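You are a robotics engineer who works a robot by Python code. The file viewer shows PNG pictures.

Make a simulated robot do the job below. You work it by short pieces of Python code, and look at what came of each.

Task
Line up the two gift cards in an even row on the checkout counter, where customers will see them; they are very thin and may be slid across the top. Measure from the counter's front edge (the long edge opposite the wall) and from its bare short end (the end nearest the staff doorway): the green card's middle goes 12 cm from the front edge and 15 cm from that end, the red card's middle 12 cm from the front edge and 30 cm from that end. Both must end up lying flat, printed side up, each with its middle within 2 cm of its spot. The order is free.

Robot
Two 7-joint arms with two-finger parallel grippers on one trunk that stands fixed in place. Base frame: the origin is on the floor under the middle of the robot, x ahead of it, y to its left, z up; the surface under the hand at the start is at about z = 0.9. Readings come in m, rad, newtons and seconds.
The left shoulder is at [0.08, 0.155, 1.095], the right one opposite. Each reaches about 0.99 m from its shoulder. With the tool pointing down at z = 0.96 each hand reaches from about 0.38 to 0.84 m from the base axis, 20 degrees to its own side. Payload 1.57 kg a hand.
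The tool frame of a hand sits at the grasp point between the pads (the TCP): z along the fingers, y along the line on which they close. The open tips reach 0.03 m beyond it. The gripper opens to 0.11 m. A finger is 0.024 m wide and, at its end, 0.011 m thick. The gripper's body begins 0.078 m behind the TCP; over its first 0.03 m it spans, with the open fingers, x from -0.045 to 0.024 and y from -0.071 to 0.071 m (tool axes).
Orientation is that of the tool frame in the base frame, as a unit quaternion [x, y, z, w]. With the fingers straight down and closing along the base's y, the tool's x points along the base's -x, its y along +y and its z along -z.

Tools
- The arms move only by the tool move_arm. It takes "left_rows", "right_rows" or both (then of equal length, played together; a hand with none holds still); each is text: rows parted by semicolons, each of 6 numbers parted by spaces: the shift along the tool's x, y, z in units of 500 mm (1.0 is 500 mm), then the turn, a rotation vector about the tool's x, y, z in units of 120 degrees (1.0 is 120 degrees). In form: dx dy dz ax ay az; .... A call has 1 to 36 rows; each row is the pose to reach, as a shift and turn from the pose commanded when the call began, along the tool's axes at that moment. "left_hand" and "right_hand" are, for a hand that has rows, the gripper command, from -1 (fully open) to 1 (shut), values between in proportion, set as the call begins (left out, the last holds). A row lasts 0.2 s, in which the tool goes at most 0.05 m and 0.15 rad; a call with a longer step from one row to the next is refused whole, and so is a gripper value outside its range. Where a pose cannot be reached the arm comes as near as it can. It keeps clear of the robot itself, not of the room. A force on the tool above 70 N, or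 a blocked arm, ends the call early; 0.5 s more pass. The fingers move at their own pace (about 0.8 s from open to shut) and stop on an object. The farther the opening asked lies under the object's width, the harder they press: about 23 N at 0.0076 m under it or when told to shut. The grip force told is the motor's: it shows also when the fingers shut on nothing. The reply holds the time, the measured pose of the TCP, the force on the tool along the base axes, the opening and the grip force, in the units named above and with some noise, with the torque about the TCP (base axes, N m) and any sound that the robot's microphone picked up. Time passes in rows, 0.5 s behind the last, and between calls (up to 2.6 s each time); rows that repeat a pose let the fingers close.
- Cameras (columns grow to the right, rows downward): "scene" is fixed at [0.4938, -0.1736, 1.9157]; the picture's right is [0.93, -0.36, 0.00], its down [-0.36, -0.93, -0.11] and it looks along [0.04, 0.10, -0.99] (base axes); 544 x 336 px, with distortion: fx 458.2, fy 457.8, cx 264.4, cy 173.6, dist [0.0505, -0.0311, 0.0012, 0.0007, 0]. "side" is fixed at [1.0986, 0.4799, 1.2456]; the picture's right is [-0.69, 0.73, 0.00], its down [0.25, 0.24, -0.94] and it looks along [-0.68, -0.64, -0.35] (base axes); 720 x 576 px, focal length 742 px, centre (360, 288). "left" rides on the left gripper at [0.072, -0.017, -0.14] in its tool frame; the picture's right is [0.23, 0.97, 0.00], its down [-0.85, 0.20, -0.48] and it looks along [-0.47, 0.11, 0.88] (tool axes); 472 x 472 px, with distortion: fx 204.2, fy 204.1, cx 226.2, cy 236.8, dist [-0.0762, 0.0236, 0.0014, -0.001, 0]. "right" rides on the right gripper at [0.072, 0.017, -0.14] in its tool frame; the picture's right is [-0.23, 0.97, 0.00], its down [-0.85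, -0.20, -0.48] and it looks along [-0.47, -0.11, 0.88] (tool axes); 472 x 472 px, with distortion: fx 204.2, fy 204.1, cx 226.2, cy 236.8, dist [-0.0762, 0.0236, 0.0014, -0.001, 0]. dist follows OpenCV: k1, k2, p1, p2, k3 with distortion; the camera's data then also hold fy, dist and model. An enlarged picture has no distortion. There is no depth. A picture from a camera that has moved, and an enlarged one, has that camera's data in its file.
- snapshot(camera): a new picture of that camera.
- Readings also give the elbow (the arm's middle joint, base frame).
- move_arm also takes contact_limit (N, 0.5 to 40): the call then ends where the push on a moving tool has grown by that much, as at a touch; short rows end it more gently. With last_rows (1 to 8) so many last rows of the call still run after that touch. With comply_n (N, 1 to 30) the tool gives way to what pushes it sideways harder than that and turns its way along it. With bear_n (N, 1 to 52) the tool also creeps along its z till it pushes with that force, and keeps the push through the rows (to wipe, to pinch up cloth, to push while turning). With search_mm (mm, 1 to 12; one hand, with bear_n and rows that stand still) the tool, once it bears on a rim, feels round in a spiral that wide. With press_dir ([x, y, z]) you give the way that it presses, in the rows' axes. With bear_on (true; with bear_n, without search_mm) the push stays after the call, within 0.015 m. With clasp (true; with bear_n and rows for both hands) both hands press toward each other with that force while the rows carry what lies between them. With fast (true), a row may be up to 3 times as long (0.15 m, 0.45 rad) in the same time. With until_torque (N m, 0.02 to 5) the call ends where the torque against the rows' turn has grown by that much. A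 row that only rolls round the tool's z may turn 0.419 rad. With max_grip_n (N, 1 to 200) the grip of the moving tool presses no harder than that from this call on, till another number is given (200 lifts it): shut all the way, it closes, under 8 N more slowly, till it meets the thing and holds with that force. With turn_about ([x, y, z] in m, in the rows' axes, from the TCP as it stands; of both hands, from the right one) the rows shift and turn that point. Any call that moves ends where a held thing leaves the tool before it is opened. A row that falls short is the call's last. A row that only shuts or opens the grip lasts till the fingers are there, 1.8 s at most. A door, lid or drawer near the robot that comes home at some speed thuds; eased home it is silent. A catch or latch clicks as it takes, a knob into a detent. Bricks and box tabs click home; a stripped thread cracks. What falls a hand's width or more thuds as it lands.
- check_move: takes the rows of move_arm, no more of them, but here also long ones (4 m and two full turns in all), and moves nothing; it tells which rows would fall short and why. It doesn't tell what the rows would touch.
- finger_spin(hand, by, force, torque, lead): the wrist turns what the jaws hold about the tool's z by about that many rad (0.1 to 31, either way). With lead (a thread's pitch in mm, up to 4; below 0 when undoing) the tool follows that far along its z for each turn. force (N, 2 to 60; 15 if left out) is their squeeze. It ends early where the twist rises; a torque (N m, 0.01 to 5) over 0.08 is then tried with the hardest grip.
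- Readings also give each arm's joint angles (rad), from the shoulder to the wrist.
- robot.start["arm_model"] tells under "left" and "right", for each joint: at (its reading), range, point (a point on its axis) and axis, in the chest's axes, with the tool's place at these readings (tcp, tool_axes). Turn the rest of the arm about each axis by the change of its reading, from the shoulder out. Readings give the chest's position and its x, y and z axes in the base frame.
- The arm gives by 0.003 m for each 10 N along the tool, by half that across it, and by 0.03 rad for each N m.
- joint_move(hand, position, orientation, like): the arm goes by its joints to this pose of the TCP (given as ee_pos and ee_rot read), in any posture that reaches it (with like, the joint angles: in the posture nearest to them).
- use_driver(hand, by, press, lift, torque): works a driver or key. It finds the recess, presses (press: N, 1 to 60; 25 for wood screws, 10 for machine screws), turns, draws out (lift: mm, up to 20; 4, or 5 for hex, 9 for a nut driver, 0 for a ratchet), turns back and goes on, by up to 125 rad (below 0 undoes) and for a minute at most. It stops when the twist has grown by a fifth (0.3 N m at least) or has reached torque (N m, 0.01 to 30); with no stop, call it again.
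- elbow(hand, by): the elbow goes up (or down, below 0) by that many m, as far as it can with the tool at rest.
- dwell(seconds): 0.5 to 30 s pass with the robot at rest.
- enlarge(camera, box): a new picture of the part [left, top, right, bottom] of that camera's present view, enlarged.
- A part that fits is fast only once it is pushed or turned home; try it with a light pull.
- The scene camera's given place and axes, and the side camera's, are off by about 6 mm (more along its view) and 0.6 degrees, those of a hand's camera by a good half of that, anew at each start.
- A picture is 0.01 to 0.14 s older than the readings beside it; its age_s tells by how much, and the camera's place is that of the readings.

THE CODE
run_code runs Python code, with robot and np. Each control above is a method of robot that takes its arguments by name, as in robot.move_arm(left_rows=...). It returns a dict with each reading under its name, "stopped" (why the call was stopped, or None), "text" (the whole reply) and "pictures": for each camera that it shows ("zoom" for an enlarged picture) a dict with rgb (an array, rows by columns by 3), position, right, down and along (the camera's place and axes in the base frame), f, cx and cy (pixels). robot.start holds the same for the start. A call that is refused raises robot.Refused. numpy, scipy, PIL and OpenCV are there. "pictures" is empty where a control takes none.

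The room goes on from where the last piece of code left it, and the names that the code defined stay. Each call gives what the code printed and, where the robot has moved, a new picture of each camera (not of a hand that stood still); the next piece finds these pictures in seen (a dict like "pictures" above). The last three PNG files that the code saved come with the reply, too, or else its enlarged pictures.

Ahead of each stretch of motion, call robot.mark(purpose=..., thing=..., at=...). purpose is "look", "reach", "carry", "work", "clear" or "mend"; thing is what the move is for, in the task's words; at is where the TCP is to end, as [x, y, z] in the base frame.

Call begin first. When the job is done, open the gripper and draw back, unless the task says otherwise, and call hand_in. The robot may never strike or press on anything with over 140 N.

Request:
begin()

```text
The code runs in /workdir/runs/start0.
time: 0.0
left_ee_pos: [0.6156, 0.1017, 1.1343]
left_ee_rot: [0.0, 1.0, 0.0, -0.001]
left_wrist_force: [-0.5, 0.3, 0.5]
left_ft_torque: [0.03, 0.03, -0.01]
left_grip_width: 0.11
left_grasp_force: 0.2
left_joint angles: [-0.178, 0.426, 0.005, 1.452, -0.166, 1.293, 0.23]
left_elbow: [0.272, 0.1757, 1.4363]
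right_ee_pos: [0.5585, -0.346, 1.1016]
right_ee_rot: [-0.001, 1.0, 0.0, -0.001]
right_wrist_force: [0.1, 0.3, 0.2]
right_ft_torque: [-0.01, 0.01, -0.01]
right_grip_width: 0.1099
right_grasp_force: 0.0
right_joint angles: [0.295, 0.311, -0.007, 1.609, -0.162, 1.176, -0.244]
right_elbow: [0.2291, -0.2575, 1.4462]
chest position: [0.0841, -0.0002, 1.0945]
chest axes: [[1.0, 0.0, -0.0033], [0.0, 1.0, 0.0005], [0.0033, -0.0005, 1.0]]
at 0 s; pictures: scene, right, left, side
```

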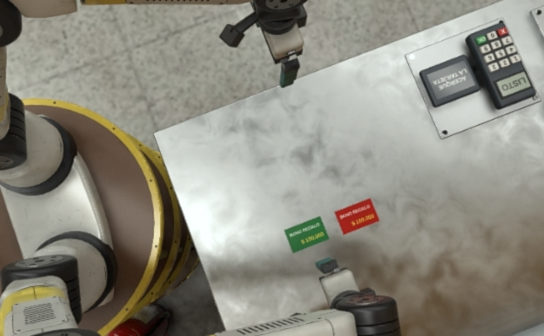

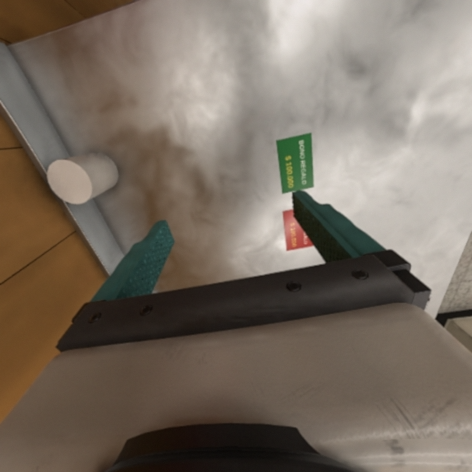

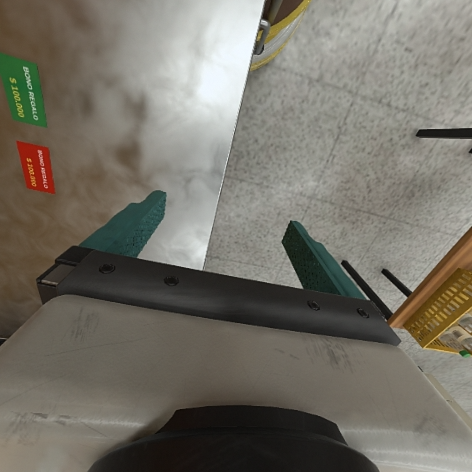

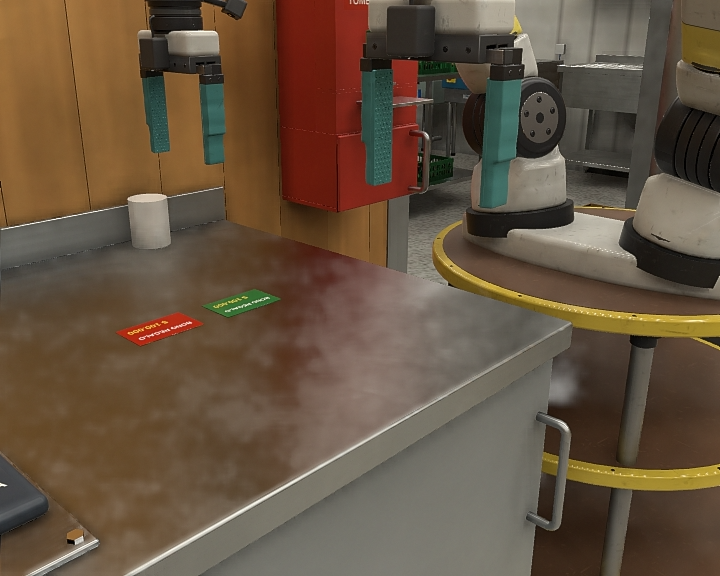

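```python
import cv2, json
from PIL import Image
print(robot.start.keys())
for k,p in robot.start['pictures'].items():
    print(k,{a:(b if a!='rgb' else b.shape) for a,b in p.items()})
    Image.fromarray(p['rgb']).save(f'start_{k}.png')
print(robot.start['arm_model'])
z1=robot.enlarge(camera='scene',box=[270,180,400,270])
print(z1['text'])
z1=z1['pictures']['zoom']
print({a:(b if a!='rgb' else b.shape) for a,b in z1.items()})
Image.fromarray(z1['rgb']).save('z1.png')
z2=robot.enlarge(camera='scene',box=[0,0,544,336])['pictures']['zoom']
Image.fromarray(z2['rgb']).save('z2.png')
z3=robot.enlarge(camera='side',box=[100,260,300,380])['pictures']['zoom']
Image.fromarray(z3['rgb']).save('z3.png')
```

```text
dict_keys(['stopped', 'text', 'time', 'left_ee_pos', 'left_ee_rot', 'left_wrist_force', 'left_ft_torque', 'left_grip_width', 'left_grasp_force', 'left_joint angles', 'left_elbow', 'right_ee_pos', 'right_ee_rot', 'right_wrist_force', 'right_ft_torque', 'right_grip_width', 'right_grasp_force', 'right_joint angles', 'right_elbow', 'chest position', 'chest axes', 'pictures', 'arm_model'])
scene {'position': array([ 0.4938, -0.1736,  1.9157]), 'right': array([ 0.934 , -0.3572,  0.    ]), 'down': array([-0.3551, -0.9286, -0.108 ]), 'along': array([ 0.0386,  0.1009, -0.9942]), 'f': 458.2, 'cx': 264.4, 'cy': 173.6, 'fy': 457.8, 'dist': array([ 0.0505, -0.0311,  0.0012,  0.0007,  0.    ]), 'model': 'radial', 'age_s': 0.048, 'rgb': (336, 544, 3)}
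right {'position': array([ 0.4866, -0.3299,  1.2419]), 'right': array([ 2.273e-01,  9.738e-01, -1.000e-04]), 'down': array([ 0.8556, -0.1997,  0.4776]), 'along': array([ 0.4652, -0.1087, -0.8785]), 'f': 204.2, 'cx': 226.2, 'cy': 236.8, 'fy': 204.1, 'dist': array([-0.0762,  0.0236,  0.0014, -0.001 ,  0.    ]), 'model': 'radial', 'age_s': 0.025, 'rgb': (472, 472, 3)}
left {'position': array([0.5442, 0.0862, 1.2774]), 'right': array([-0.227 ,  0.9739,  0.0016]), 'down': array([0.8559, 0.1988, 0.4773]), 'along': array([ 0.4646,  0.1098, -0.8787]), 'f': 204.2, 'cx': 226.2, 'cy': 236.8, 'fy': 204.1, 'dist': array([-0.0762,  0.0236,  0.0014, -0.001 ,  0.    ]), 'model': 'radial', 'age_s': 0.021, 'rgb': (472, 472, 3)}
side {'position': array([1.0986, 0.4799, 1.2456]), 'right': array([-0.686 ,  0.7276,  0.    ]), 'down': array([ 0.2522,  0.2378, -0.938 ]), 'along': array([-0.6825, -0.6434, -0.3466]), 'f': 742.2, 'cx': 360.0, 'cy': 288.0, 'age_s': 0.041, 'rgb': (576, 720, 3)}
{'left': {'at': [-0.17837, 0.42603, 0.00506, 1.45211, -0.16616, 1.29416, 0.23073], 'range': [[-2.25147, 2.25147], [-1.46608, 2.05949], [-2.56563, 2.56563], [0.03491, 2.56563], [-2.86234, 2.86234], [-2.00713, 2.00713], [-3.00197, 3.00197]], 'point': [[-0.0031, 0.1316, -0.1478], [-0.0036, 0.1556, 0.0003], [0.0439, 0.1642, 0.1076], [0.1893, 0.1754, 0.3434], [0.3051, 0.1547, 0.3502], [0.5269, 0.1027, 0.2869], [0.5273, 0.1026, 0.2169]], 'axis': [[-0.0032, 0.1598, 0.9871], [0.178, 0.9715, -0.1567], [-0.4037, -0.0732, -0.912], [0.1824, 0.9703, -0.1586], [-0.938, 0.2201, 0.2677], [0.2287, 0.9735, 0.0007], [-0.0056, 0.0006, 1.0]], 'slides': [False, False, False, False, False, False, False], 'tcp': [0.5283, 0.1025, 0.0439], 'tool_axes': [[-1.0, -0.0001, -0.0056], [-0.0001, 1.0, -0.0006], [0.0056, -0.0006, -1.0]]}, 'right':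 {'at': [0.29583, 0.31015, -0.0075, 1.60972, -0.16232, 1.17618, -0.244], 'range': [[-2.25147, 2.25147], [-1.46608, 2.05949], [-2.56563, 2.56563], [0.03491, 2.56563], [-2.86234, 2.86234], [-2.00713, 2.00713], [-3.00197, 3.00197]], 'point': [[-0.0031, -0.1306, -0.1476], [-0.0036, -0.1544, 0.0005], [0.0304, -0.1825, 0.1095], [0.1448, -0.2571, 0.3508], [0.2572, -0.2915, 0.3437], [0.4696, -0.3443, 0.254], [0.47, -0.3444, 0.184]], 'axis': [[0.0032, 0.1588, -0.9873], [0.291, 0.9444, 0.1528], [0.2889, -0.2391, 0.927], [0.2979, 0.9427, 0.1503], [0.8979, -0.2232, -0.3795], [0.2416, 0.9704, 0.0008], [0.0055, -0.0005, -1.0]], 'slides': [False, False, False, False, False, False, False], 'tcp': [0.4709, -0.3445, 0.011], 'tool_axes': [[-1.0, 0.0, -0.0055], [0.0, 1.0, -0.0005], [0.0055, -0.0005, -1.0]]}}
3.70 times; it has an f, cx and cy of its own
{'position': array([ 0.4938, -0.1736,  1.9157]), 'right': array([ 0.934 , -0.3572,  0.    ]), 'down': array([-0.3551, -0.9286, -0.108 ]), 'along': array([ 0.0386,  0.1009, -0.9942]), 'f': 1696.4, 'cx': 11.8, 'cy': -23.5, 'age_s': 0.048, 'rgb': (333, 544, 3)}
at 0 s; pictures: z1.png, z2.png, z3.png
```

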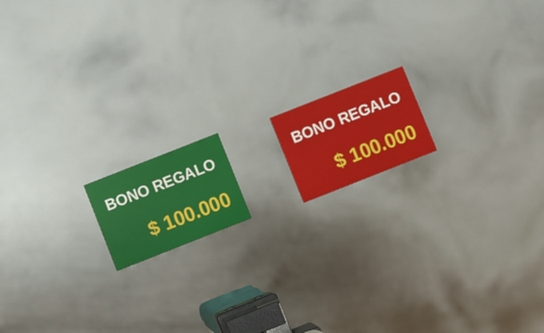

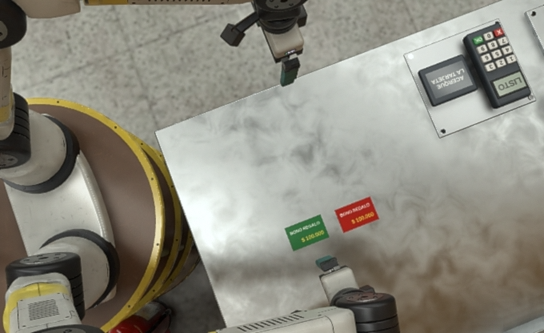

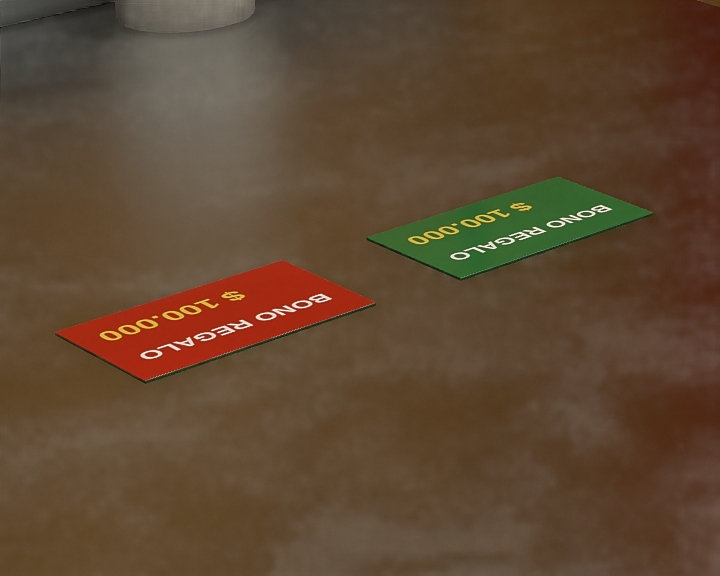

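```python
def ray(p,u,v):
    if 'dist' in p:
        K=np.array([[p['f'],0,p['cx']],[0,p['fy'],p['cy']],[0,0,1]])
        x,y=cv2.undistortPoints(np.array([[[u,v]]],float),K,np.array(p['dist']))[0,0]
    else:
        x=(u-p['cx'])/p['f']; y=(v-p['cy'])/p['f']
    d=p['along']+x*p['right']+y*p['down']
    return np.array(p['position']),d/np.linalg.norm(d)
def onz(p,u,v,z):
    o,d=ray(p,u,v); return o+d*(z-o[2])/d[2]
def tri(rs):
    A=np.zeros((3,3));b=np.zeros(3)
    for o,d in rs:
        M=np.eye(3)-np.outer(d,d);A+=M;b+=M@o
    x=np.linalg.solve(A,b)
    return x,[np.linalg.norm(np.cross(x-o,d)) for o,d in rs]
def proj(p,X):
    d=np.array(X)-p['position']
    c=np.array([d@p['right'],d@p['down'],d@p['along']])
    if 'dist' in p:
        K=np.array([[p['f'],0,p['cx']],[0,p['fy'],p['cy']],[0,0,1]])
        return cv2.projectPoints(c[None],np.zeros(3),np.zeros(3),K,np.array(p['dist']))[0][0,0]
    return np.array([p['cx']+p['f']*c[0]/c[2],p['cy']+p['f']*c[1]/c[2]])
np.set_printoptions(precision=4,suppress=True)
gs=[(84,185),(218,133),(251,218),(117,270)]
gd=[(654,212),(461,279),(366,239),(559,177)]
rs=[(270,118),(403,66),(437,150),(304,202)]
rd=[(376,302),(145,381),(55,333),(285,261)]
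for a,b in zip(gs+rs,gd+rd):
    print(tri([ray(z1,*a),ray(z3,*b)]),onz(z1,*a,0.9),onz(z3,*b,0.9))
z4=robot.enlarge(camera='scene',box=[120,90,260,180])['pictures']['zoom']
Image.fromarray(z4['rgb']).save('z4.png')
z5=robot.enlarge(camera='side',box=[460,260,620,388])['pictures']['zoom']
Image.fromarray(z5['rgb']).save('z5.png')
z6=robot.enlarge(camera='scene',box=[120,220,300,336])['pictures']['zoom']
Image.fromarray(z6['rgb']).save('z6.png')
```

```text
(array([ 0.5266, -0.2004,  0.9046]), [np.float64(0.002710041090047937), np.float64(0.002710041090047923)]) [ 0.5288 -0.2023  0.9   ] [ 0.517  -0.2074  0.9   ]
(array([ 0.6117, -0.2002,  0.9048]), [np.float64(0.0029086659902321133), np.float64(0.0029086659902321493)]) [ 0.6145 -0.2021  0.9   ] [ 0.603  -0.2073  0.9   ]
(array([ 0.6115, -0.2537,  0.9045]), [np.float64(0.002769382925636453), np.float64(0.002769382925636481)]) [ 0.6143 -0.2558  0.9   ] [ 0.6034 -0.2609  0.9   ]
(array([ 0.5266, -0.2535,  0.9043]), [np.float64(0.002902650646458288), np.float64(0.002902650646458096)]) [ 0.529  -0.2557  0.9   ] [ 0.5175 -0.2605  0.9   ]
(array([ 0.6436, -0.203 ,  0.9056]), [np.float64(0.002883510481302735), np.float64(0.002883510481302682)]) [ 0.6468 -0.2049  0.9   ] [ 0.6343 -0.2117  0.9   ]
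(array([ 0.7286, -0.2026,  0.9062]), [np.float64(0.0031269074529855444), np.float64(0.003126907452985319)]) [ 0.7328 -0.2045  0.9   ] [ 0.72  -0.212  0.9  ]
(array([ 0.7285, -0.2559,  0.906 ]), [np.float64(0.0031378952675315324), np.float64(0.0031378952675316825)]) [ 0.7326 -0.2581  0.9   ] [ 0.7201 -0.2657  0.9   ]
(array([ 0.6436, -0.2558,  0.9053]), [np.float64(0.0033709860359987876), np.float64(0.0033709860359986635)]) [ 0.6472 -0.2583  0.9   ] [ 0.6345 -0.2641  0.9   ]
at 0 s; pictures: z4.png, z5.png, z6.png
```

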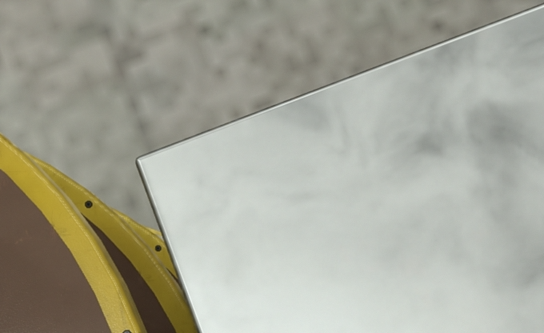

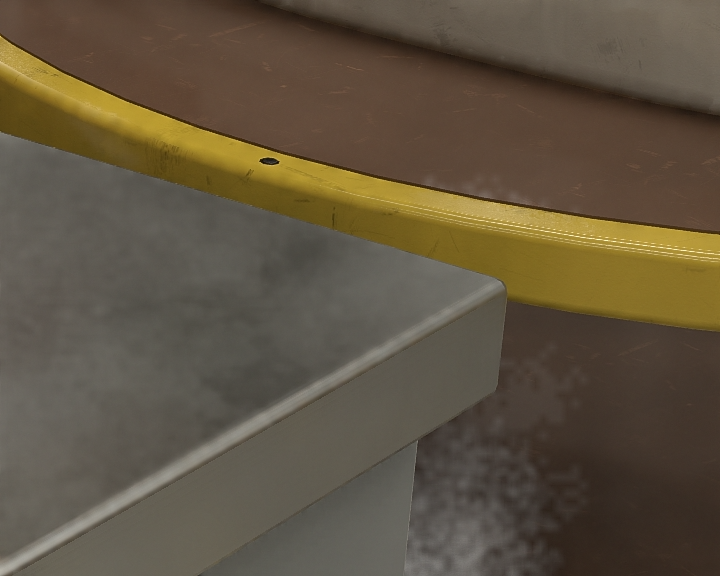

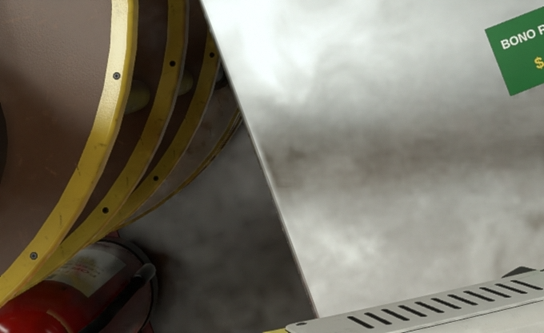

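```python
S=robot.start['pictures']
print('corner',tri([ray(z4,136,158),ray(z5,506,282)]))
for z in (0.9,0.905):
    print(z)
    for p,uv in [(z4,(136,158)),(z4,(544,3)),(z4,(198,333)),(z6,(201,0)),(z6,(316,316)),(z2,(500,0)),(z2,(400,38)),(z5,(506,282)),(z5,(0,133)),(z5,(0,570)),(S['side'],(130,575)),(S['side'],(226,221))]:
        print(uv,onz(p,*uv,z))
z7=robot.enlarge(camera='right',box=[230,120,370,260])['pictures']['zoom']
Image.fromarray(z7['rgb']).save('z7.png')
z8=robot.enlarge(camera='left',box=[0,0,300,300])['pictures']['zoom']
Image.fromarray(z8['rgb']).save('z8.png')
z9=robot.enlarge(camera='right',box=[0,0,472,472])['pictures']['zoom']
Image.fromarray(z9['rgb']).save('z9.png')
```

```text
corner (array([0.333 , 0.1051, 0.9007]), [np.float64(0.0003753895241674545), np.float64(0.0003753895241673283)])
0.9
(136, 158) [0.3331 0.1049 0.9   ]
(544, 3) [0.5996 0.1067 0.9   ]
(198, 333) [ 0.3323 -0.0093  0.9   ]
(201, 0) [ 0.3346 -0.1044  0.9   ]
(316, 316) [ 0.335 -0.355  0.9  ]
(500, 0) [1.1903 0.1107 0.9   ]
(400, 38) [0.9365 0.1091 0.9   ]
(506, 282) [0.331  0.1045 0.9   ]
(0, 133) [ 0.3308 -0.0603  0.9   ]
(0, 570) [0.5549 0.1032 0.9   ]
(130, 575) [0.9172 0.1014 0.9   ]
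(226, 221) [ 0.3314 -0.5707  0.9   ]
0.905
(136, 158) [0.3339 0.1036 0.905 ]
(544, 3) [0.5991 0.1053 0.905 ]
(198, 333) [ 0.3331 -0.0101  0.905 ]
(201, 0) [ 0.3354 -0.1047  0.905 ]
(316, 316) [ 0.3358 -0.3541  0.905 ]
(500, 0) [1.1868 0.1093 0.905 ]
(400, 38) [0.9343 0.1077 0.905 ]
(506, 282) [0.3422 0.11   0.905 ]
(0, 133) [ 0.3419 -0.0525  0.905 ]
(0, 570) [0.5628 0.1086 0.905 ]
(130, 575) [0.9198 0.1068 0.905 ]
(226, 221) [ 0.3425 -0.5555  0.905 ]
at 0 s; pictures: z7.png, z8.png, z9.png
```

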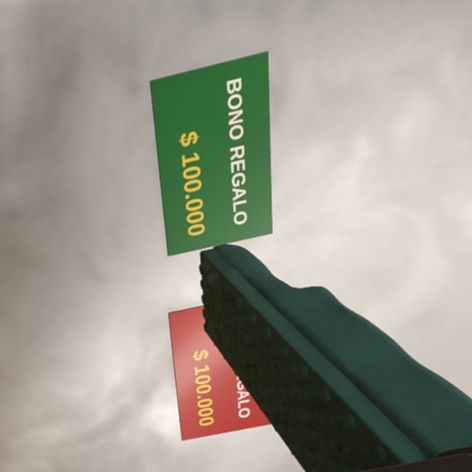

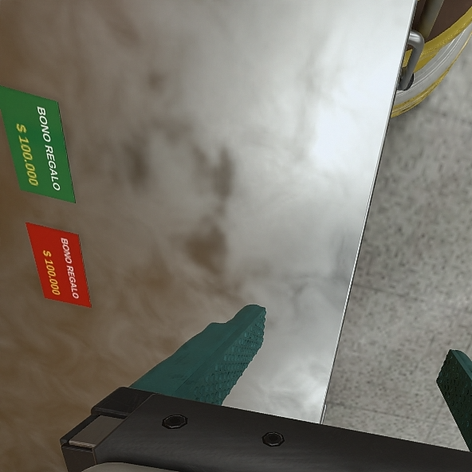

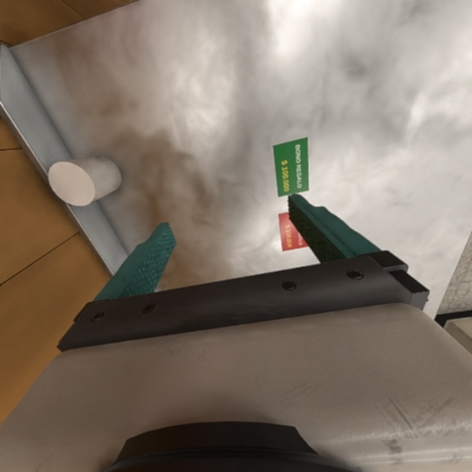

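```python
g7=[(268,51),(273,233),(168,255),(150,80)]
for uv in g7: print('g7',onz(z7,*uv,0.901))
for uv in [(169,313),(182,440)]: print('r7',onz(z7,*uv,0.901))
for uv in [(59,100),(76,203),(21,192),(79,234),(92,307),(43,298),(26,222)]: print('l',onz(z8,*uv,0.901))
for uv in [(418,0),(323,423)]: print('edge',onz(z8,*uv,0.9))
for uv in [(10,46),(140,0)]: print('end',onz(z9,*uv,0.9))
print(tri([ray(z7,268,51),ray(z8,59,100)]),tri([ray(z7,273,233),ray(z8,76,203)]))
za=robot.enlarge(camera='side',box=[120,40,260,180])['pictures']['zoom']
Image.fromarray(za['rgb']).save('za.png')
zb=robot.enlarge(camera='side',box=[330,40,550,220])['pictures']['zoom']
Image.fromarray(zb['rgb']).save('zb.png')
```

```text
g7 [ 0.5199 -0.2043  0.901 ]
g7 [ 0.6068 -0.204   0.901 ]
g7 [ 0.6061 -0.2589  0.901 ]
g7 [ 0.5196 -0.2589  0.901 ]
r7 [ 0.6394 -0.2616  0.901 ]
r7 [ 0.7255 -0.2619  0.901 ]
l [ 0.5178 -0.2082  0.901 ]
l [ 0.6058 -0.2098  0.901 ]
l [ 0.6081 -0.265   0.901 ]
l [ 0.6379 -0.2127  0.901 ]
l [ 0.7246 -0.2133  0.901 ]
l [ 0.7262 -0.2709  0.901 ]
l [ 0.6383 -0.2678  0.901 ]
edge [0.378  0.1038 0.9   ]
edge [0.8404 0.1053 0.9   ]
end [ 0.3233 -0.5823  0.9   ]
end [ 0.3241 -0.398   0.9   ]
(array([ 0.5188, -0.2055,  0.9046]), [np.float64(0.0007397690176623597), np.float64(0.000739769017662247)]) (array([ 0.605 , -0.2058,  0.906 ]), [np.float64(4.966890857418696e-05), np.float64(4.96689085738729e-05)])
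at 0 s; pictures: za.png, zb.png
```

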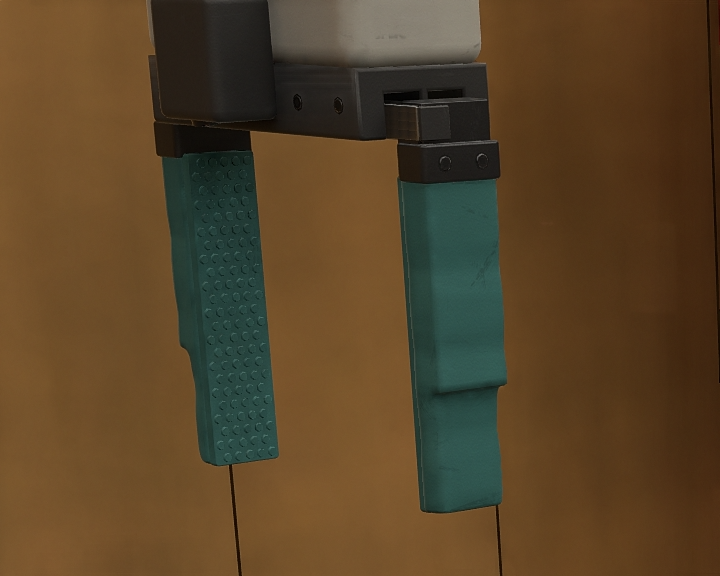

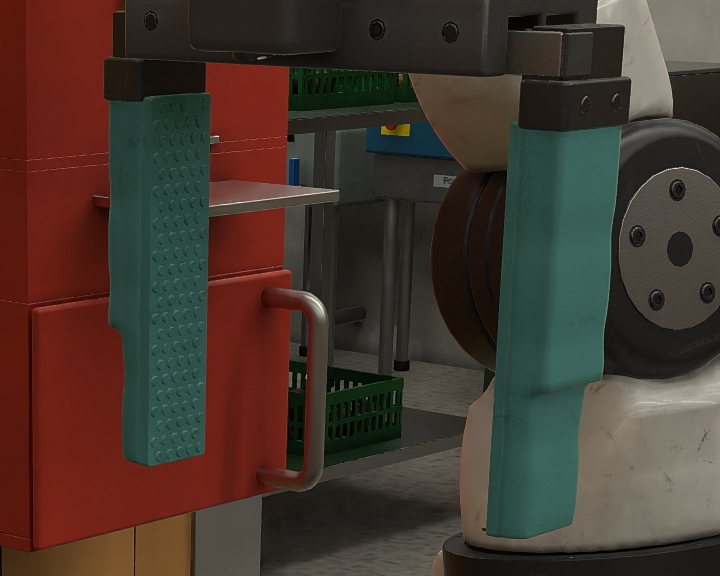

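```python
from scipy.spatial.transform import Rotation as Rot
last=robot.start
RD=Rot.from_quat([0,1,0,0])
def ease(n):
    t=np.arange(1,n+1)/n
    return 0.5-0.5*np.cos(np.pi*t)
def rows_from(hand,shifts,rotvecs=None):
    R=Rot.from_quat(last[hand+'_ee_rot'])
    out=[]
    for i,s in enumerate(shifts):
        d=R.inv().apply(s)/0.5
        a=np.zeros(3) if rotvecs is None else R.inv().apply(rotvecs[i])/np.radians(120)
        out.append(' '.join(f'{v:.5f}' for v in list(d)+list(a)))
    return '; '.join(out)
def line(hand,to,n):
    d=np.array(to)-np.array(last[hand+'_ee_pos'])
    return rows_from(hand,[d*s for s in ease(n)])
p0=np.array(last['right_ee_pos'])
wps=[(0.564,-0.231,0.95),(0.564,-0.231,0.93),(0.477,-0.016,0.93),(0.477,-0.016,0.96),(0.682,-0.234,0.95),(0.682,-0.234,0.93),(0.627,-0.016,0.93),(0.6,-0.1,1.08)]
print(robot.check_move(right_rows=rows_from('right',[np.array(w)-p0 for w in wps]))['text'])
print(robot.check_move(right_rows=rows_from('right',[np.array(w)-p0 for w in wps]),left_rows=rows_from('left',[np.array([-0.02,0.13,0])]*len(wps)))['text'])
```

```text
every row is in reach
every row is in reach
at 0 s; pictures: scene, side
```

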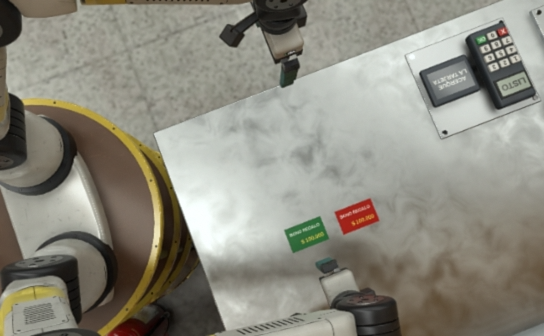

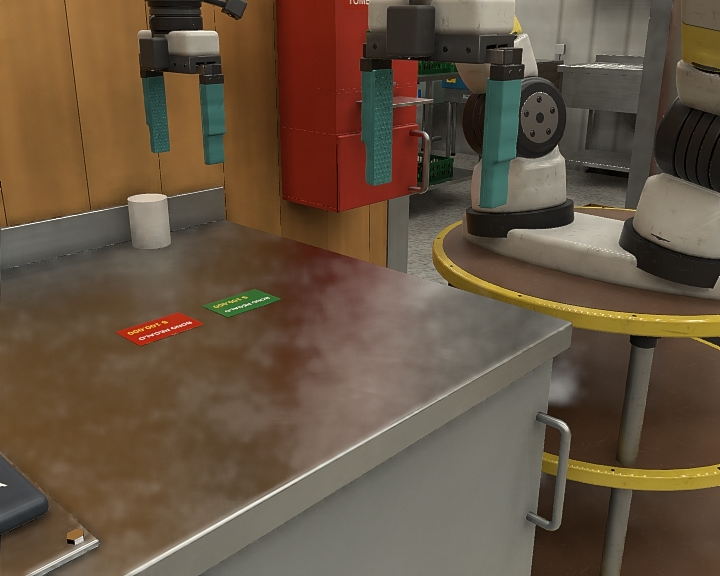

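```python
robot.mark(purpose='reach',thing='green gift card',at=[0.563,-0.231,0.932])
last=robot.move_arm(right_rows=line('right',(0.563,-0.231,0.952),8),left_rows=line('left',(0.595,0.225,1.134),8),right_hand=0.745)
print(last['text'])
zc=robot.enlarge(camera='right',box=[130,130,330,330])['pictures']['zoom']
Image.fromarray(zc['rgb']).save('zc.png')
zd=robot.enlarge(camera='side',box=[160,220,320,348])['pictures']['zoom']
Image.fromarray(zd['rgb']).save('zd.png')
```

```text
time: 2.8
left_ee_pos: [0.5942, 0.2268, 1.1329]
left_ee_rot: [0.0, 1.0, 0.0, -0.001]
left_wrist_force: [0.1, -0.3, 0.4]
left_ft_torque: [0.01, 0.0, 0.05]
left_grip_width: 0.11
left_grasp_force: 0.1
left_joint angles: [0.01, 0.339, -0.049, 1.532, -0.15, 1.264, -0.012]
left_elbow: [0.2439, 0.2184, 1.4451]
right_ee_pos: [0.5626, -0.2296, 0.9538]
right_ee_rot: [0.0, 1.0, -0.002, 0.002]
right_wrist_force: [-0.4, 0.5, -0.4]
right_ft_torque: [0.02, 0.0, -0.01]
right_grip_width: 0.0146
right_grasp_force: 0.1
right_joint angles: [0.12, 0.463, 0.002, 1.897, -0.23, 0.77, 0.045]
right_elbow: [0.2893, -0.2316, 1.4186]
left joints allow a turn about the tool's z of: [3.142, -4.014]
right joints allow a turn about the tool's z of: [4.014, -3.84]
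chest position: [0.0832, 0.0007, 1.0942]
chest axes: [[1.0, 0.0, -0.0033], [0.0, 1.0, 0.0], [0.0033, 0.0, 1.0]]
at 3 s; pictures: scene, right, left, side, zc.png, zd.png
```

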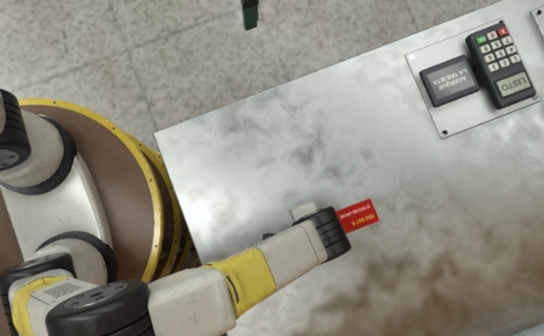

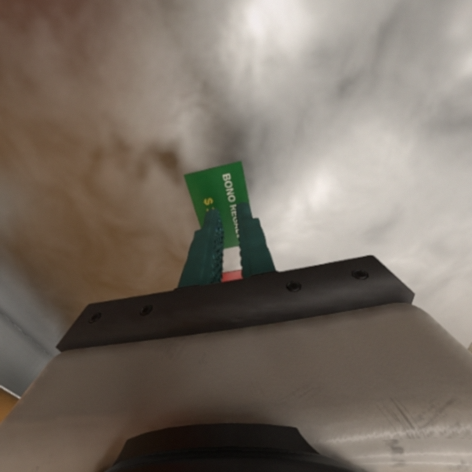

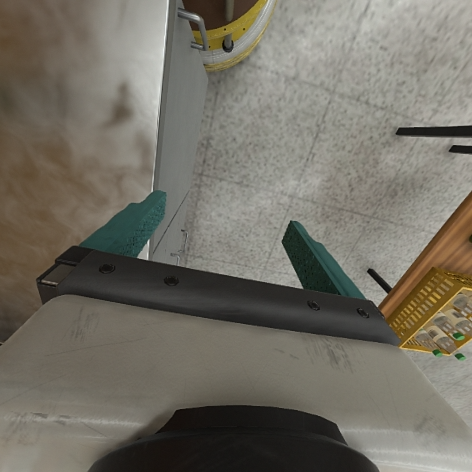

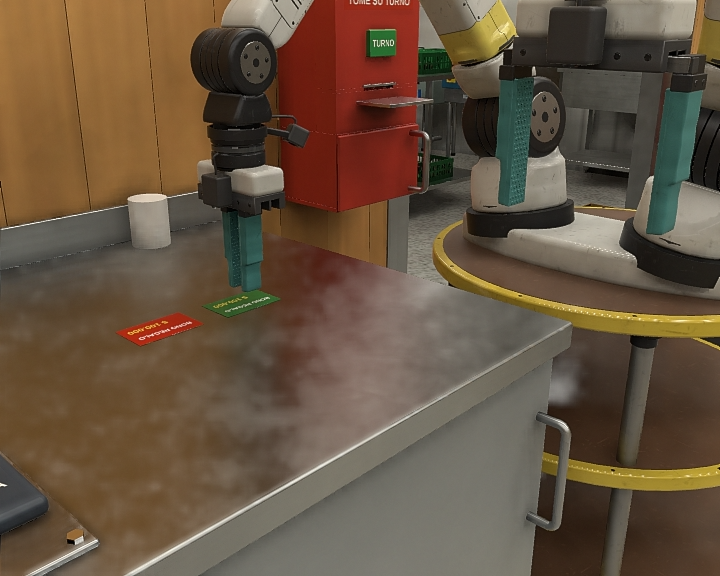

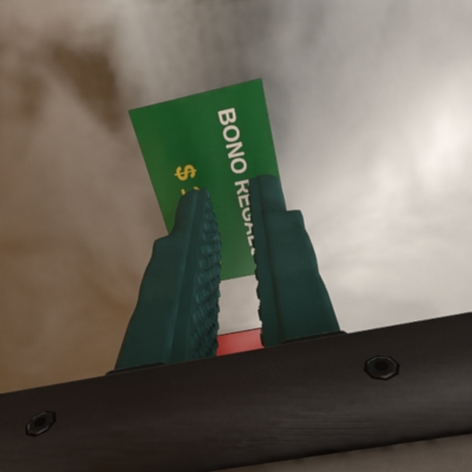

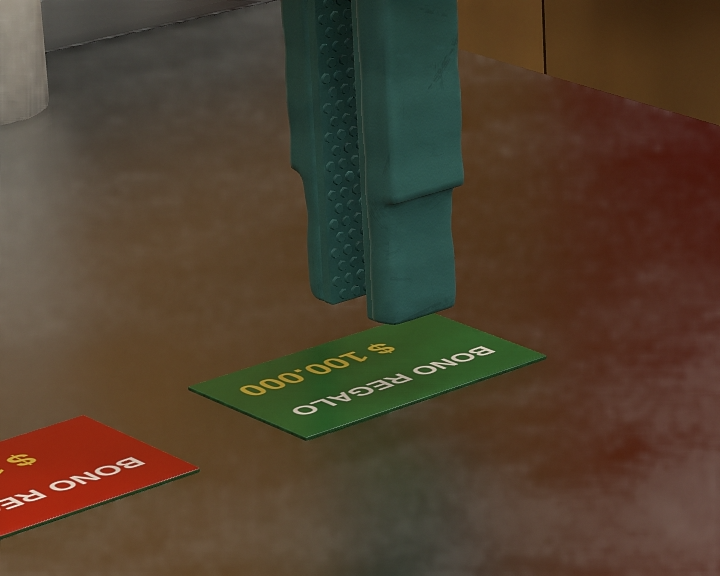

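```python
for z in (0.901,0.904):
    a,b,c=onz(zc,261,78,z),onz(zc,128,110,z),onz(zc,237,278,z)
    print(a,b,c,np.linalg.norm(a-b))
print(tri([ray(zc,261,78),ray(z7,268,51),ray(z8,59,100)]))
t=np.array(last['right_ee_pos'])+[0,0,-0.03]
for dy in (-0.0183,-0.0073,0.0073,0.0183):
    print(dy,proj(zc,t+[-0.012,dy,0]),proj(zd,t+[-0.012,dy,0]),proj(zd,t+[0.012,dy,0]))
```

```text
[ 0.5218 -0.2074  0.901 ] [ 0.5216 -0.2621  0.901 ] [ 0.6095 -0.2365  0.901 ] 0.05477665395258871
[ 0.5214 -0.2075  0.904 ] [ 0.5212 -0.2614  0.904 ] [ 0.6077 -0.2361  0.904 ] 0.053923877814250544
(array([ 0.5196, -0.2063,  0.9047]), [np.float64(0.0020355593948822065), np.float64(0.000606038759979524), np.float64(0.0017182923936759015)])
-0.0183 [176.3513 188.4913] [362.0818 272.9865] [294.0244 293.9746]
-0.0073 [203.8398 182.3605] [386.2957 281.9677] [318.1469 303.2737]
0.0073 [240.9047 174.094 ] [418.9989 294.0978] [350.7367 315.8368]
0.0183 [269.2774 167.766 ] [444.0746 303.3986] [375.7331 325.4727]
at 3 s; pictures: none, as the robot has not moved
```

```python
d=np.array([0.5635,-0.2352,0])-np.array(last['right_ee_pos'])*[1,1,0]
sh=[d*min(1,(i+1)/3)+[0,0,-z] for i,z in enumerate([0.004,0.008,0.012,0.015,0.018,0.020,0.022,0.024,0.026,0.028,0.030])]
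last=robot.move_arm(right_rows=rows_from('right',sh),contact_limit=2.5)
print(last['text'])
zc=robot.enlarge(camera='right',box=[130,130,330,330])['pictures']['zoom']
Image.fromarray(zc['rgb']).save('zc.png')
zd=robot.enlarge(camera='side',box=[160,220,320,348])['pictures']['zoom']
Image.fromarray(zd['rgb']).save('zd.png')
```

```text
time: 5.0
left_ee_pos: [0.5943, 0.2268, 1.1328]
left_ee_rot: [0.0, 1.0, 0.0, -0.001]
left_wrist_force: [-0.3, 0.1, -0.5]
left_ft_torque: [-0.02, 0.0, 0.03]
left_grip_width: 0.11
left_grasp_force: 0.0
left_joint angles: [0.01, 0.339, -0.049, 1.532, -0.15, 1.264, -0.012]
left_elbow: [0.2427, 0.2153, 1.4474]
right_ee_pos: [0.563, -0.2344, 0.9319]
right_ee_rot: [0.0, 1.0, -0.002, 0.001]
right_wrist_force: [-0.8, -0.2, -0.7]
right_ft_torque: [-0.01, -0.02, -0.04]
right_grip_width: 0.0146
right_grasp_force: 0.0
right_joint angles: [0.131, 0.501, -0.007, 1.908, -0.237, 0.719, 0.04]
right_elbow: [0.3042, -0.2367, 1.414]
right joints allow a turn about the tool's z of: [4.014, -3.665]
chest position: [0.0832, 0.0006, 1.0942]
chest axes: [[1.0, 0.0, -0.0033], [0.0, 1.0, 0.0001], [0.0033, -0.0001, 1.0]]
stopped in row 9 (right hand): the force on the tool changed by as much as was asked; the commanded pose now lies on the row's line, as far along as the tool got
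at 5 s; pictures: scene, right, side, zc.png, zd.png
```

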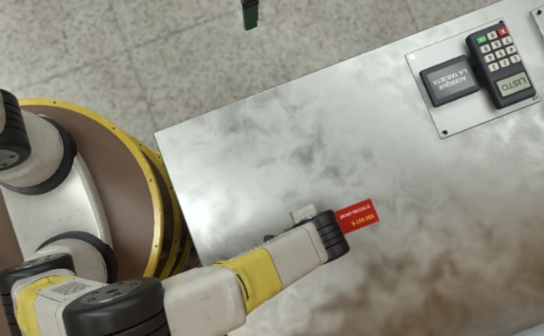

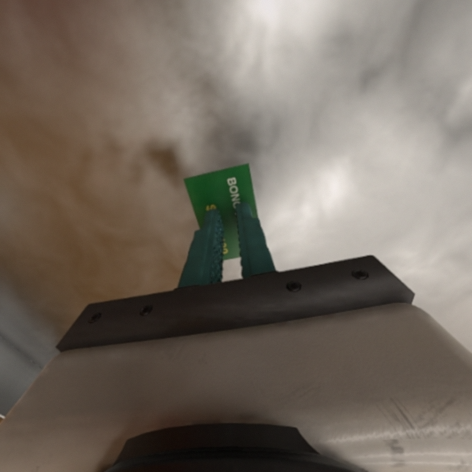

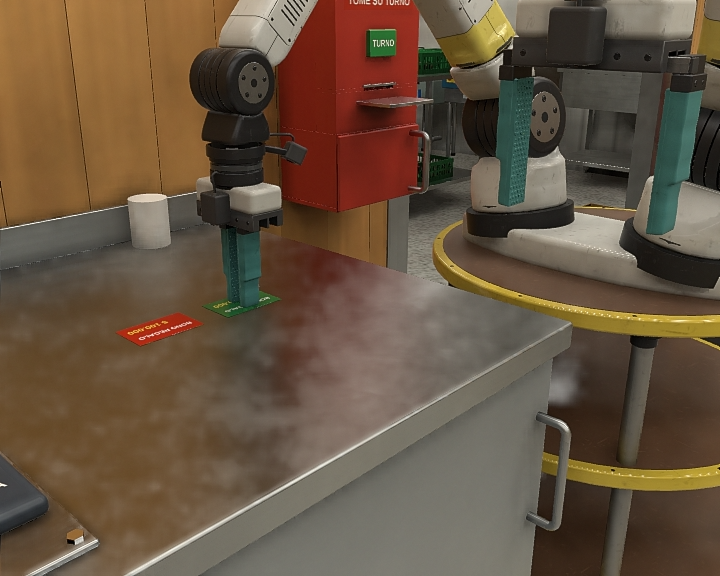

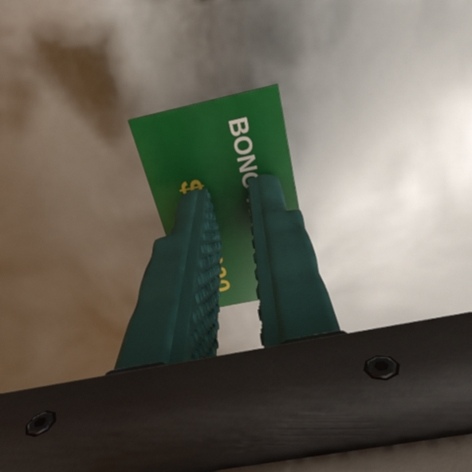

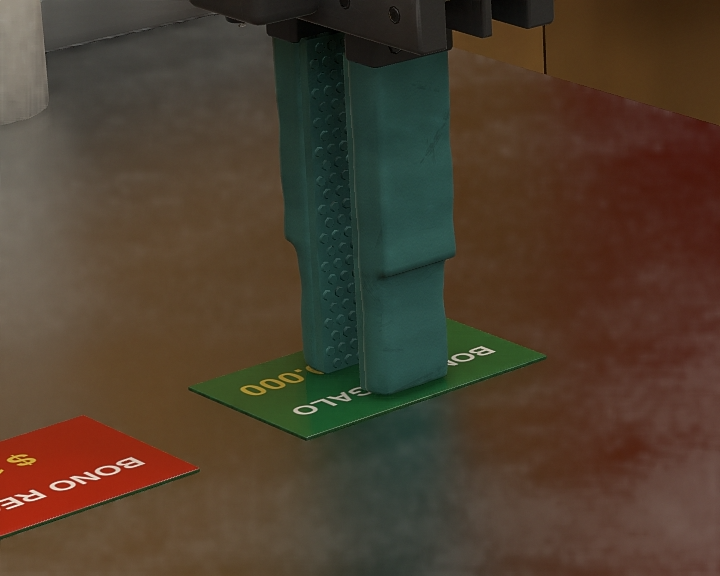

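```python
dg=np.array([-0.086,0.2157,0])
robot.mark(purpose='carry',thing='green gift card',at=list(np.array(last['right_ee_pos'])+dg))
sh=[np.zeros(3)]*3+[dg*s for s in ease(20)]
last=robot.move_arm(right_rows=rows_from('right',sh),bear_n=5)
print(last['text'])
zc=robot.enlarge(camera='right',box=[130,130,330,330])['pictures']['zoom']
Image.fromarray(zc['rgb']).save('zc.png')
zd=robot.enlarge(camera='side',box=[380,220,600,396])['pictures']['zoom']
Image.fromarray(zd['rgb']).save('zd.png')
```

```text
time: 10.1
left_ee_pos: [0.5942, 0.2273, 1.1328]
left_ee_rot: [0.0, 1.0, 0.0, -0.001]
left_wrist_force: [0.6, -0.2, 0.3]
left_ft_torque: [-0.03, 0.01, 0.01]
left_grip_width: 0.11
left_grasp_force: 0.0
left_joint angles: [0.01, 0.34, -0.049, 1.531, -0.15, 1.264, -0.012]
left_elbow: [0.2474, 0.2158, 1.449]
right_ee_pos: [0.4771, -0.0192, 0.9315]
right_ee_rot: [0.0, 1.0, -0.002, 0.002]
right_wrist_force: [1.2, -1.2, 4.3]
right_ft_torque: [-0.12, -0.02, 0.0]
right_grip_width: 0.0148
right_grasp_force: 0.2
right_joint angles: [-0.36, 0.456, 0.002, 2.143, -0.274, 0.614, 0.588]
right_elbow: [0.2755, -0.1371, 1.4391]
right joints allow a turn about the tool's z of: [3.316, -4.363]
chest position: [0.0829, 0.0011, 1.0942]
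chest axes: [[1.0, 0.0, -0.003], [0.0, 1.0, -0.0004], [0.003, 0.0004, 1.0]]
at 10 s; pictures: scene, right, side, zc.png, zd.png
```

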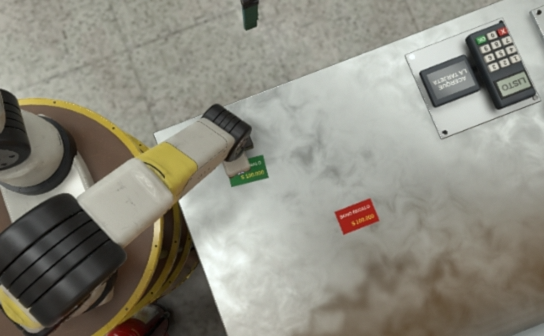

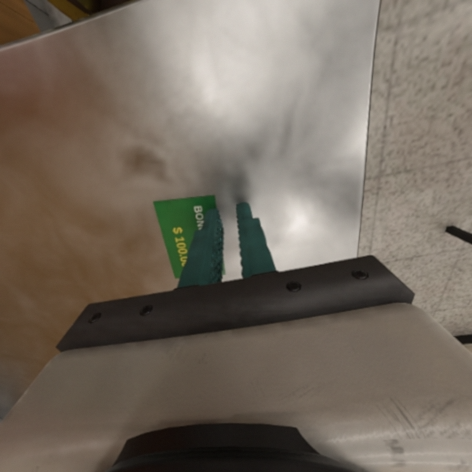

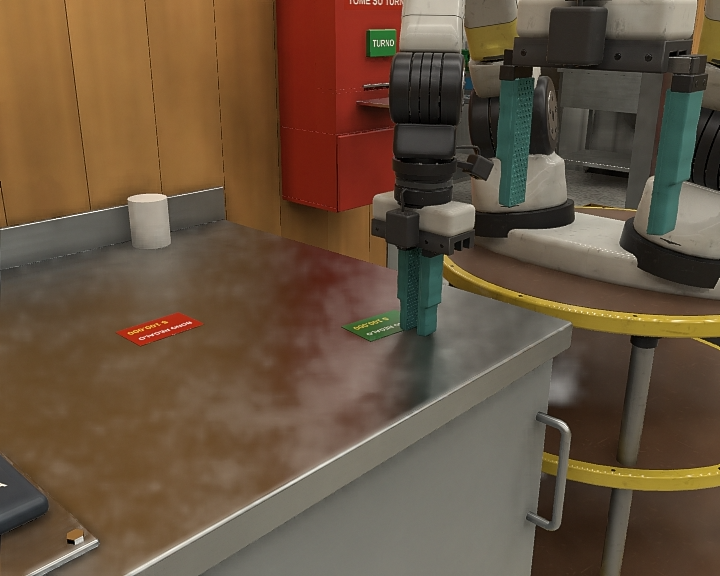

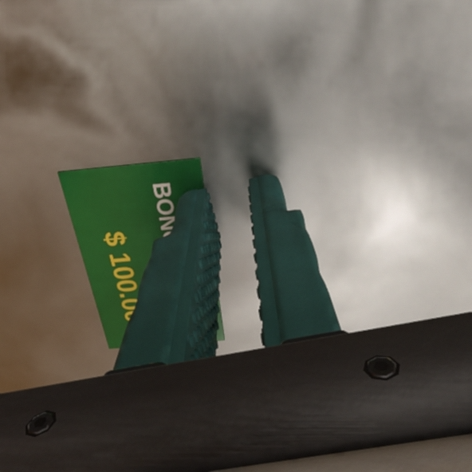

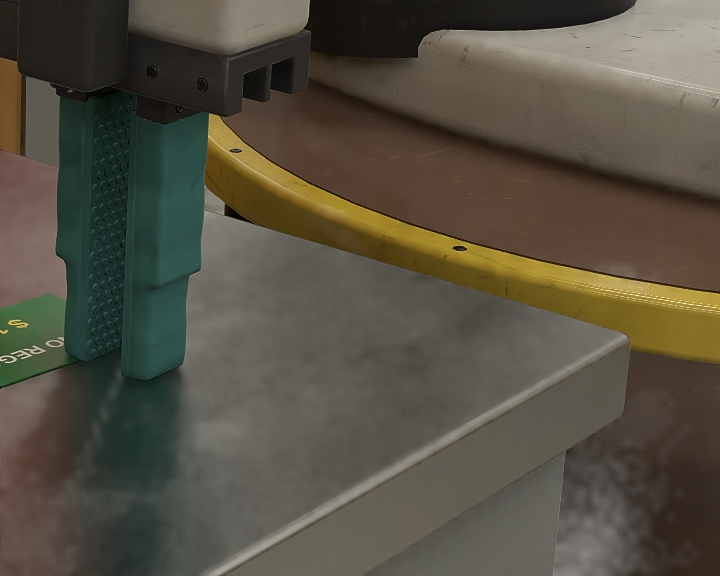

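```python
a,b,c,d=onz(zc,201,157,.901),onz(zc,57,171,.901),onz(zc,108,349,.901),onz(zc,225,341,.901)
print(a,b,c,d,(a+b+c+d)/4,np.degrees(np.arctan2(*(c-b)[[1,0]])),np.degrees(np.arctan2(*(d-a)[[1,0]])))
R_=seen['right']
for uv in [(379,0),(360,252),(0,48),(135,3)]: print(onz(R_,*uv,0.9))
ze=robot.enlarge(camera='scene',box=[200,135,300,197])['pictures']['zoom']
Image.fromarray(ze['rgb']).save('ze.png')
zd=robot.enlarge(camera='side',box=[330,270,450,366])['pictures']['zoom']
Image.fromarray(zd['rgb']).save('zd.png')
```

```text
[ 0.4526 -0.0241  0.901 ] [ 0.4456 -0.0788  0.901 ] [ 0.5323 -0.0898  0.901 ] [ 0.5399 -0.0351  0.901 ] [ 0.4926 -0.057   0.901 ] -7.243622982564255 -7.20893547222199
[0.3568 0.1024 0.9   ]
[0.5428 0.1053 0.9   ]
[ 0.3241 -0.1367  0.9   ]
[ 0.3242 -0.0416  0.9   ]
at 10 s; pictures: ze.png, zd.png
```

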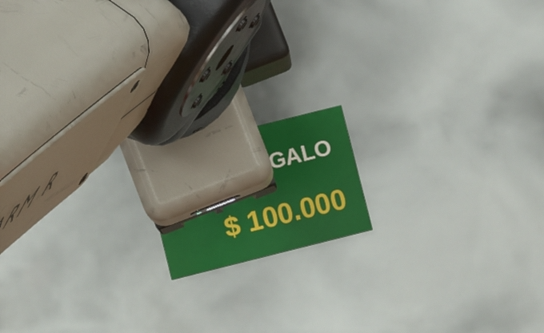

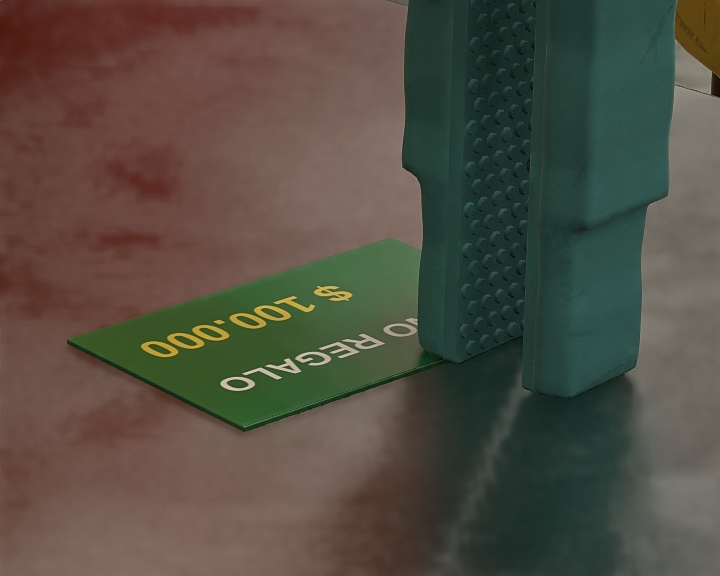

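```python
a,b,c=onz(ze,341,105,.901),onz(ze,372,230,.901),onz(ze,171,279,.901)
print('scene',(a+c)/2,np.degrees(np.arctan2(*(b-c)[[1,0]])))
robot.mark(purpose='mend',thing='green gift card',at=[0.492,-0.058,0.931])
p=np.array(last['right_ee_pos']); d=np.array([0.492,-0.058,0.937])-p
n=8
ss=[0,0.08,0.3,0.58,0.83,0.97,1,1]
zs=[0.007,0.013,0.017,0.017,0.015,0.012,0.009,0.006]
sh=[np.array([d[0]*s,d[1]*s,z]) for s,z in zip(ss,zs)]
rv=[np.array([0,0,np.radians(-7.2)*s]) for s in ss]
last=robot.move_arm(right_rows=rows_from('right',sh,rv))
print(last['right_ee_pos'],last['right_ee_rot'],last['right_wrist_force'])
last=robot.move_arm(right_rows=rows_from('right',[np.zeros(3)]*5),bear_n=8,bear_on=True)
print(last['text'])
zc=robot.enlarge(camera='right',box=[130,130,330,330])['pictures']['zoom']
Image.fromarray(zc['rgb']).save('zc.png')
zd=robot.enlarge(camera='side',box=[330,270,450,366])['pictures']['zoom']
Image.fromarray(zd['rgb']).save('zd.png')
```

```text
scene [ 0.4995 -0.0509  0.901 ] -7.166821772288577
[0.4927, -0.0576, 0.935] [0.061, 0.998, -0.002, -0.001] [-0.1, -0.4, 0.2]
time: 13.2
left_ee_pos: [0.5942, 0.2273, 1.1327]
left_ee_rot: [0.0, 1.0, 0.0, -0.001]
left_wrist_force: [0.0, -0.1, -0.6]
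left_mean force: [-0.05, 0.13, -0.07]
left_ft_torque: [-0.01, 0.0, -0.03]
left_grip_width: 0.11
left_grasp_force: 0.1
left_joint angles: [0.01, 0.34, -0.049, 1.531, -0.15, 1.264, -0.012]
left_elbow: [0.2474, 0.2158, 1.449]
right_ee_pos: [0.4922, -0.0576, 0.9313]
right_ee_rot: [0.06, 0.998, -0.002, -0.001]
right_wrist_force: [-0.4, -0.2, 5.7]
right_mean force: [-0.48, -0.21, 4.49]
right_still pressing with: 8
right_ft_torque: [0.03, -0.01, 0.0]
right_grip_width: 0.0144
right_grasp_force: 0.1
right_joint angles: [-0.29, 0.447, -0.035, 2.128, -0.243, 0.62, 0.581]
right_elbow: [0.2765, -0.1537, 1.4351]
right joints allow a turn about the tool's z of: [3.491, -4.363]
chest position: [0.0827, 0.0011, 1.0943]
chest axes: [[1.0, 0.0, -0.0029], [0.0, 1.0, -0.0004], [0.0029, 0.0004, 1.0]]
at 13 s; pictures: scene, right, side, zc.png, zd.png
```

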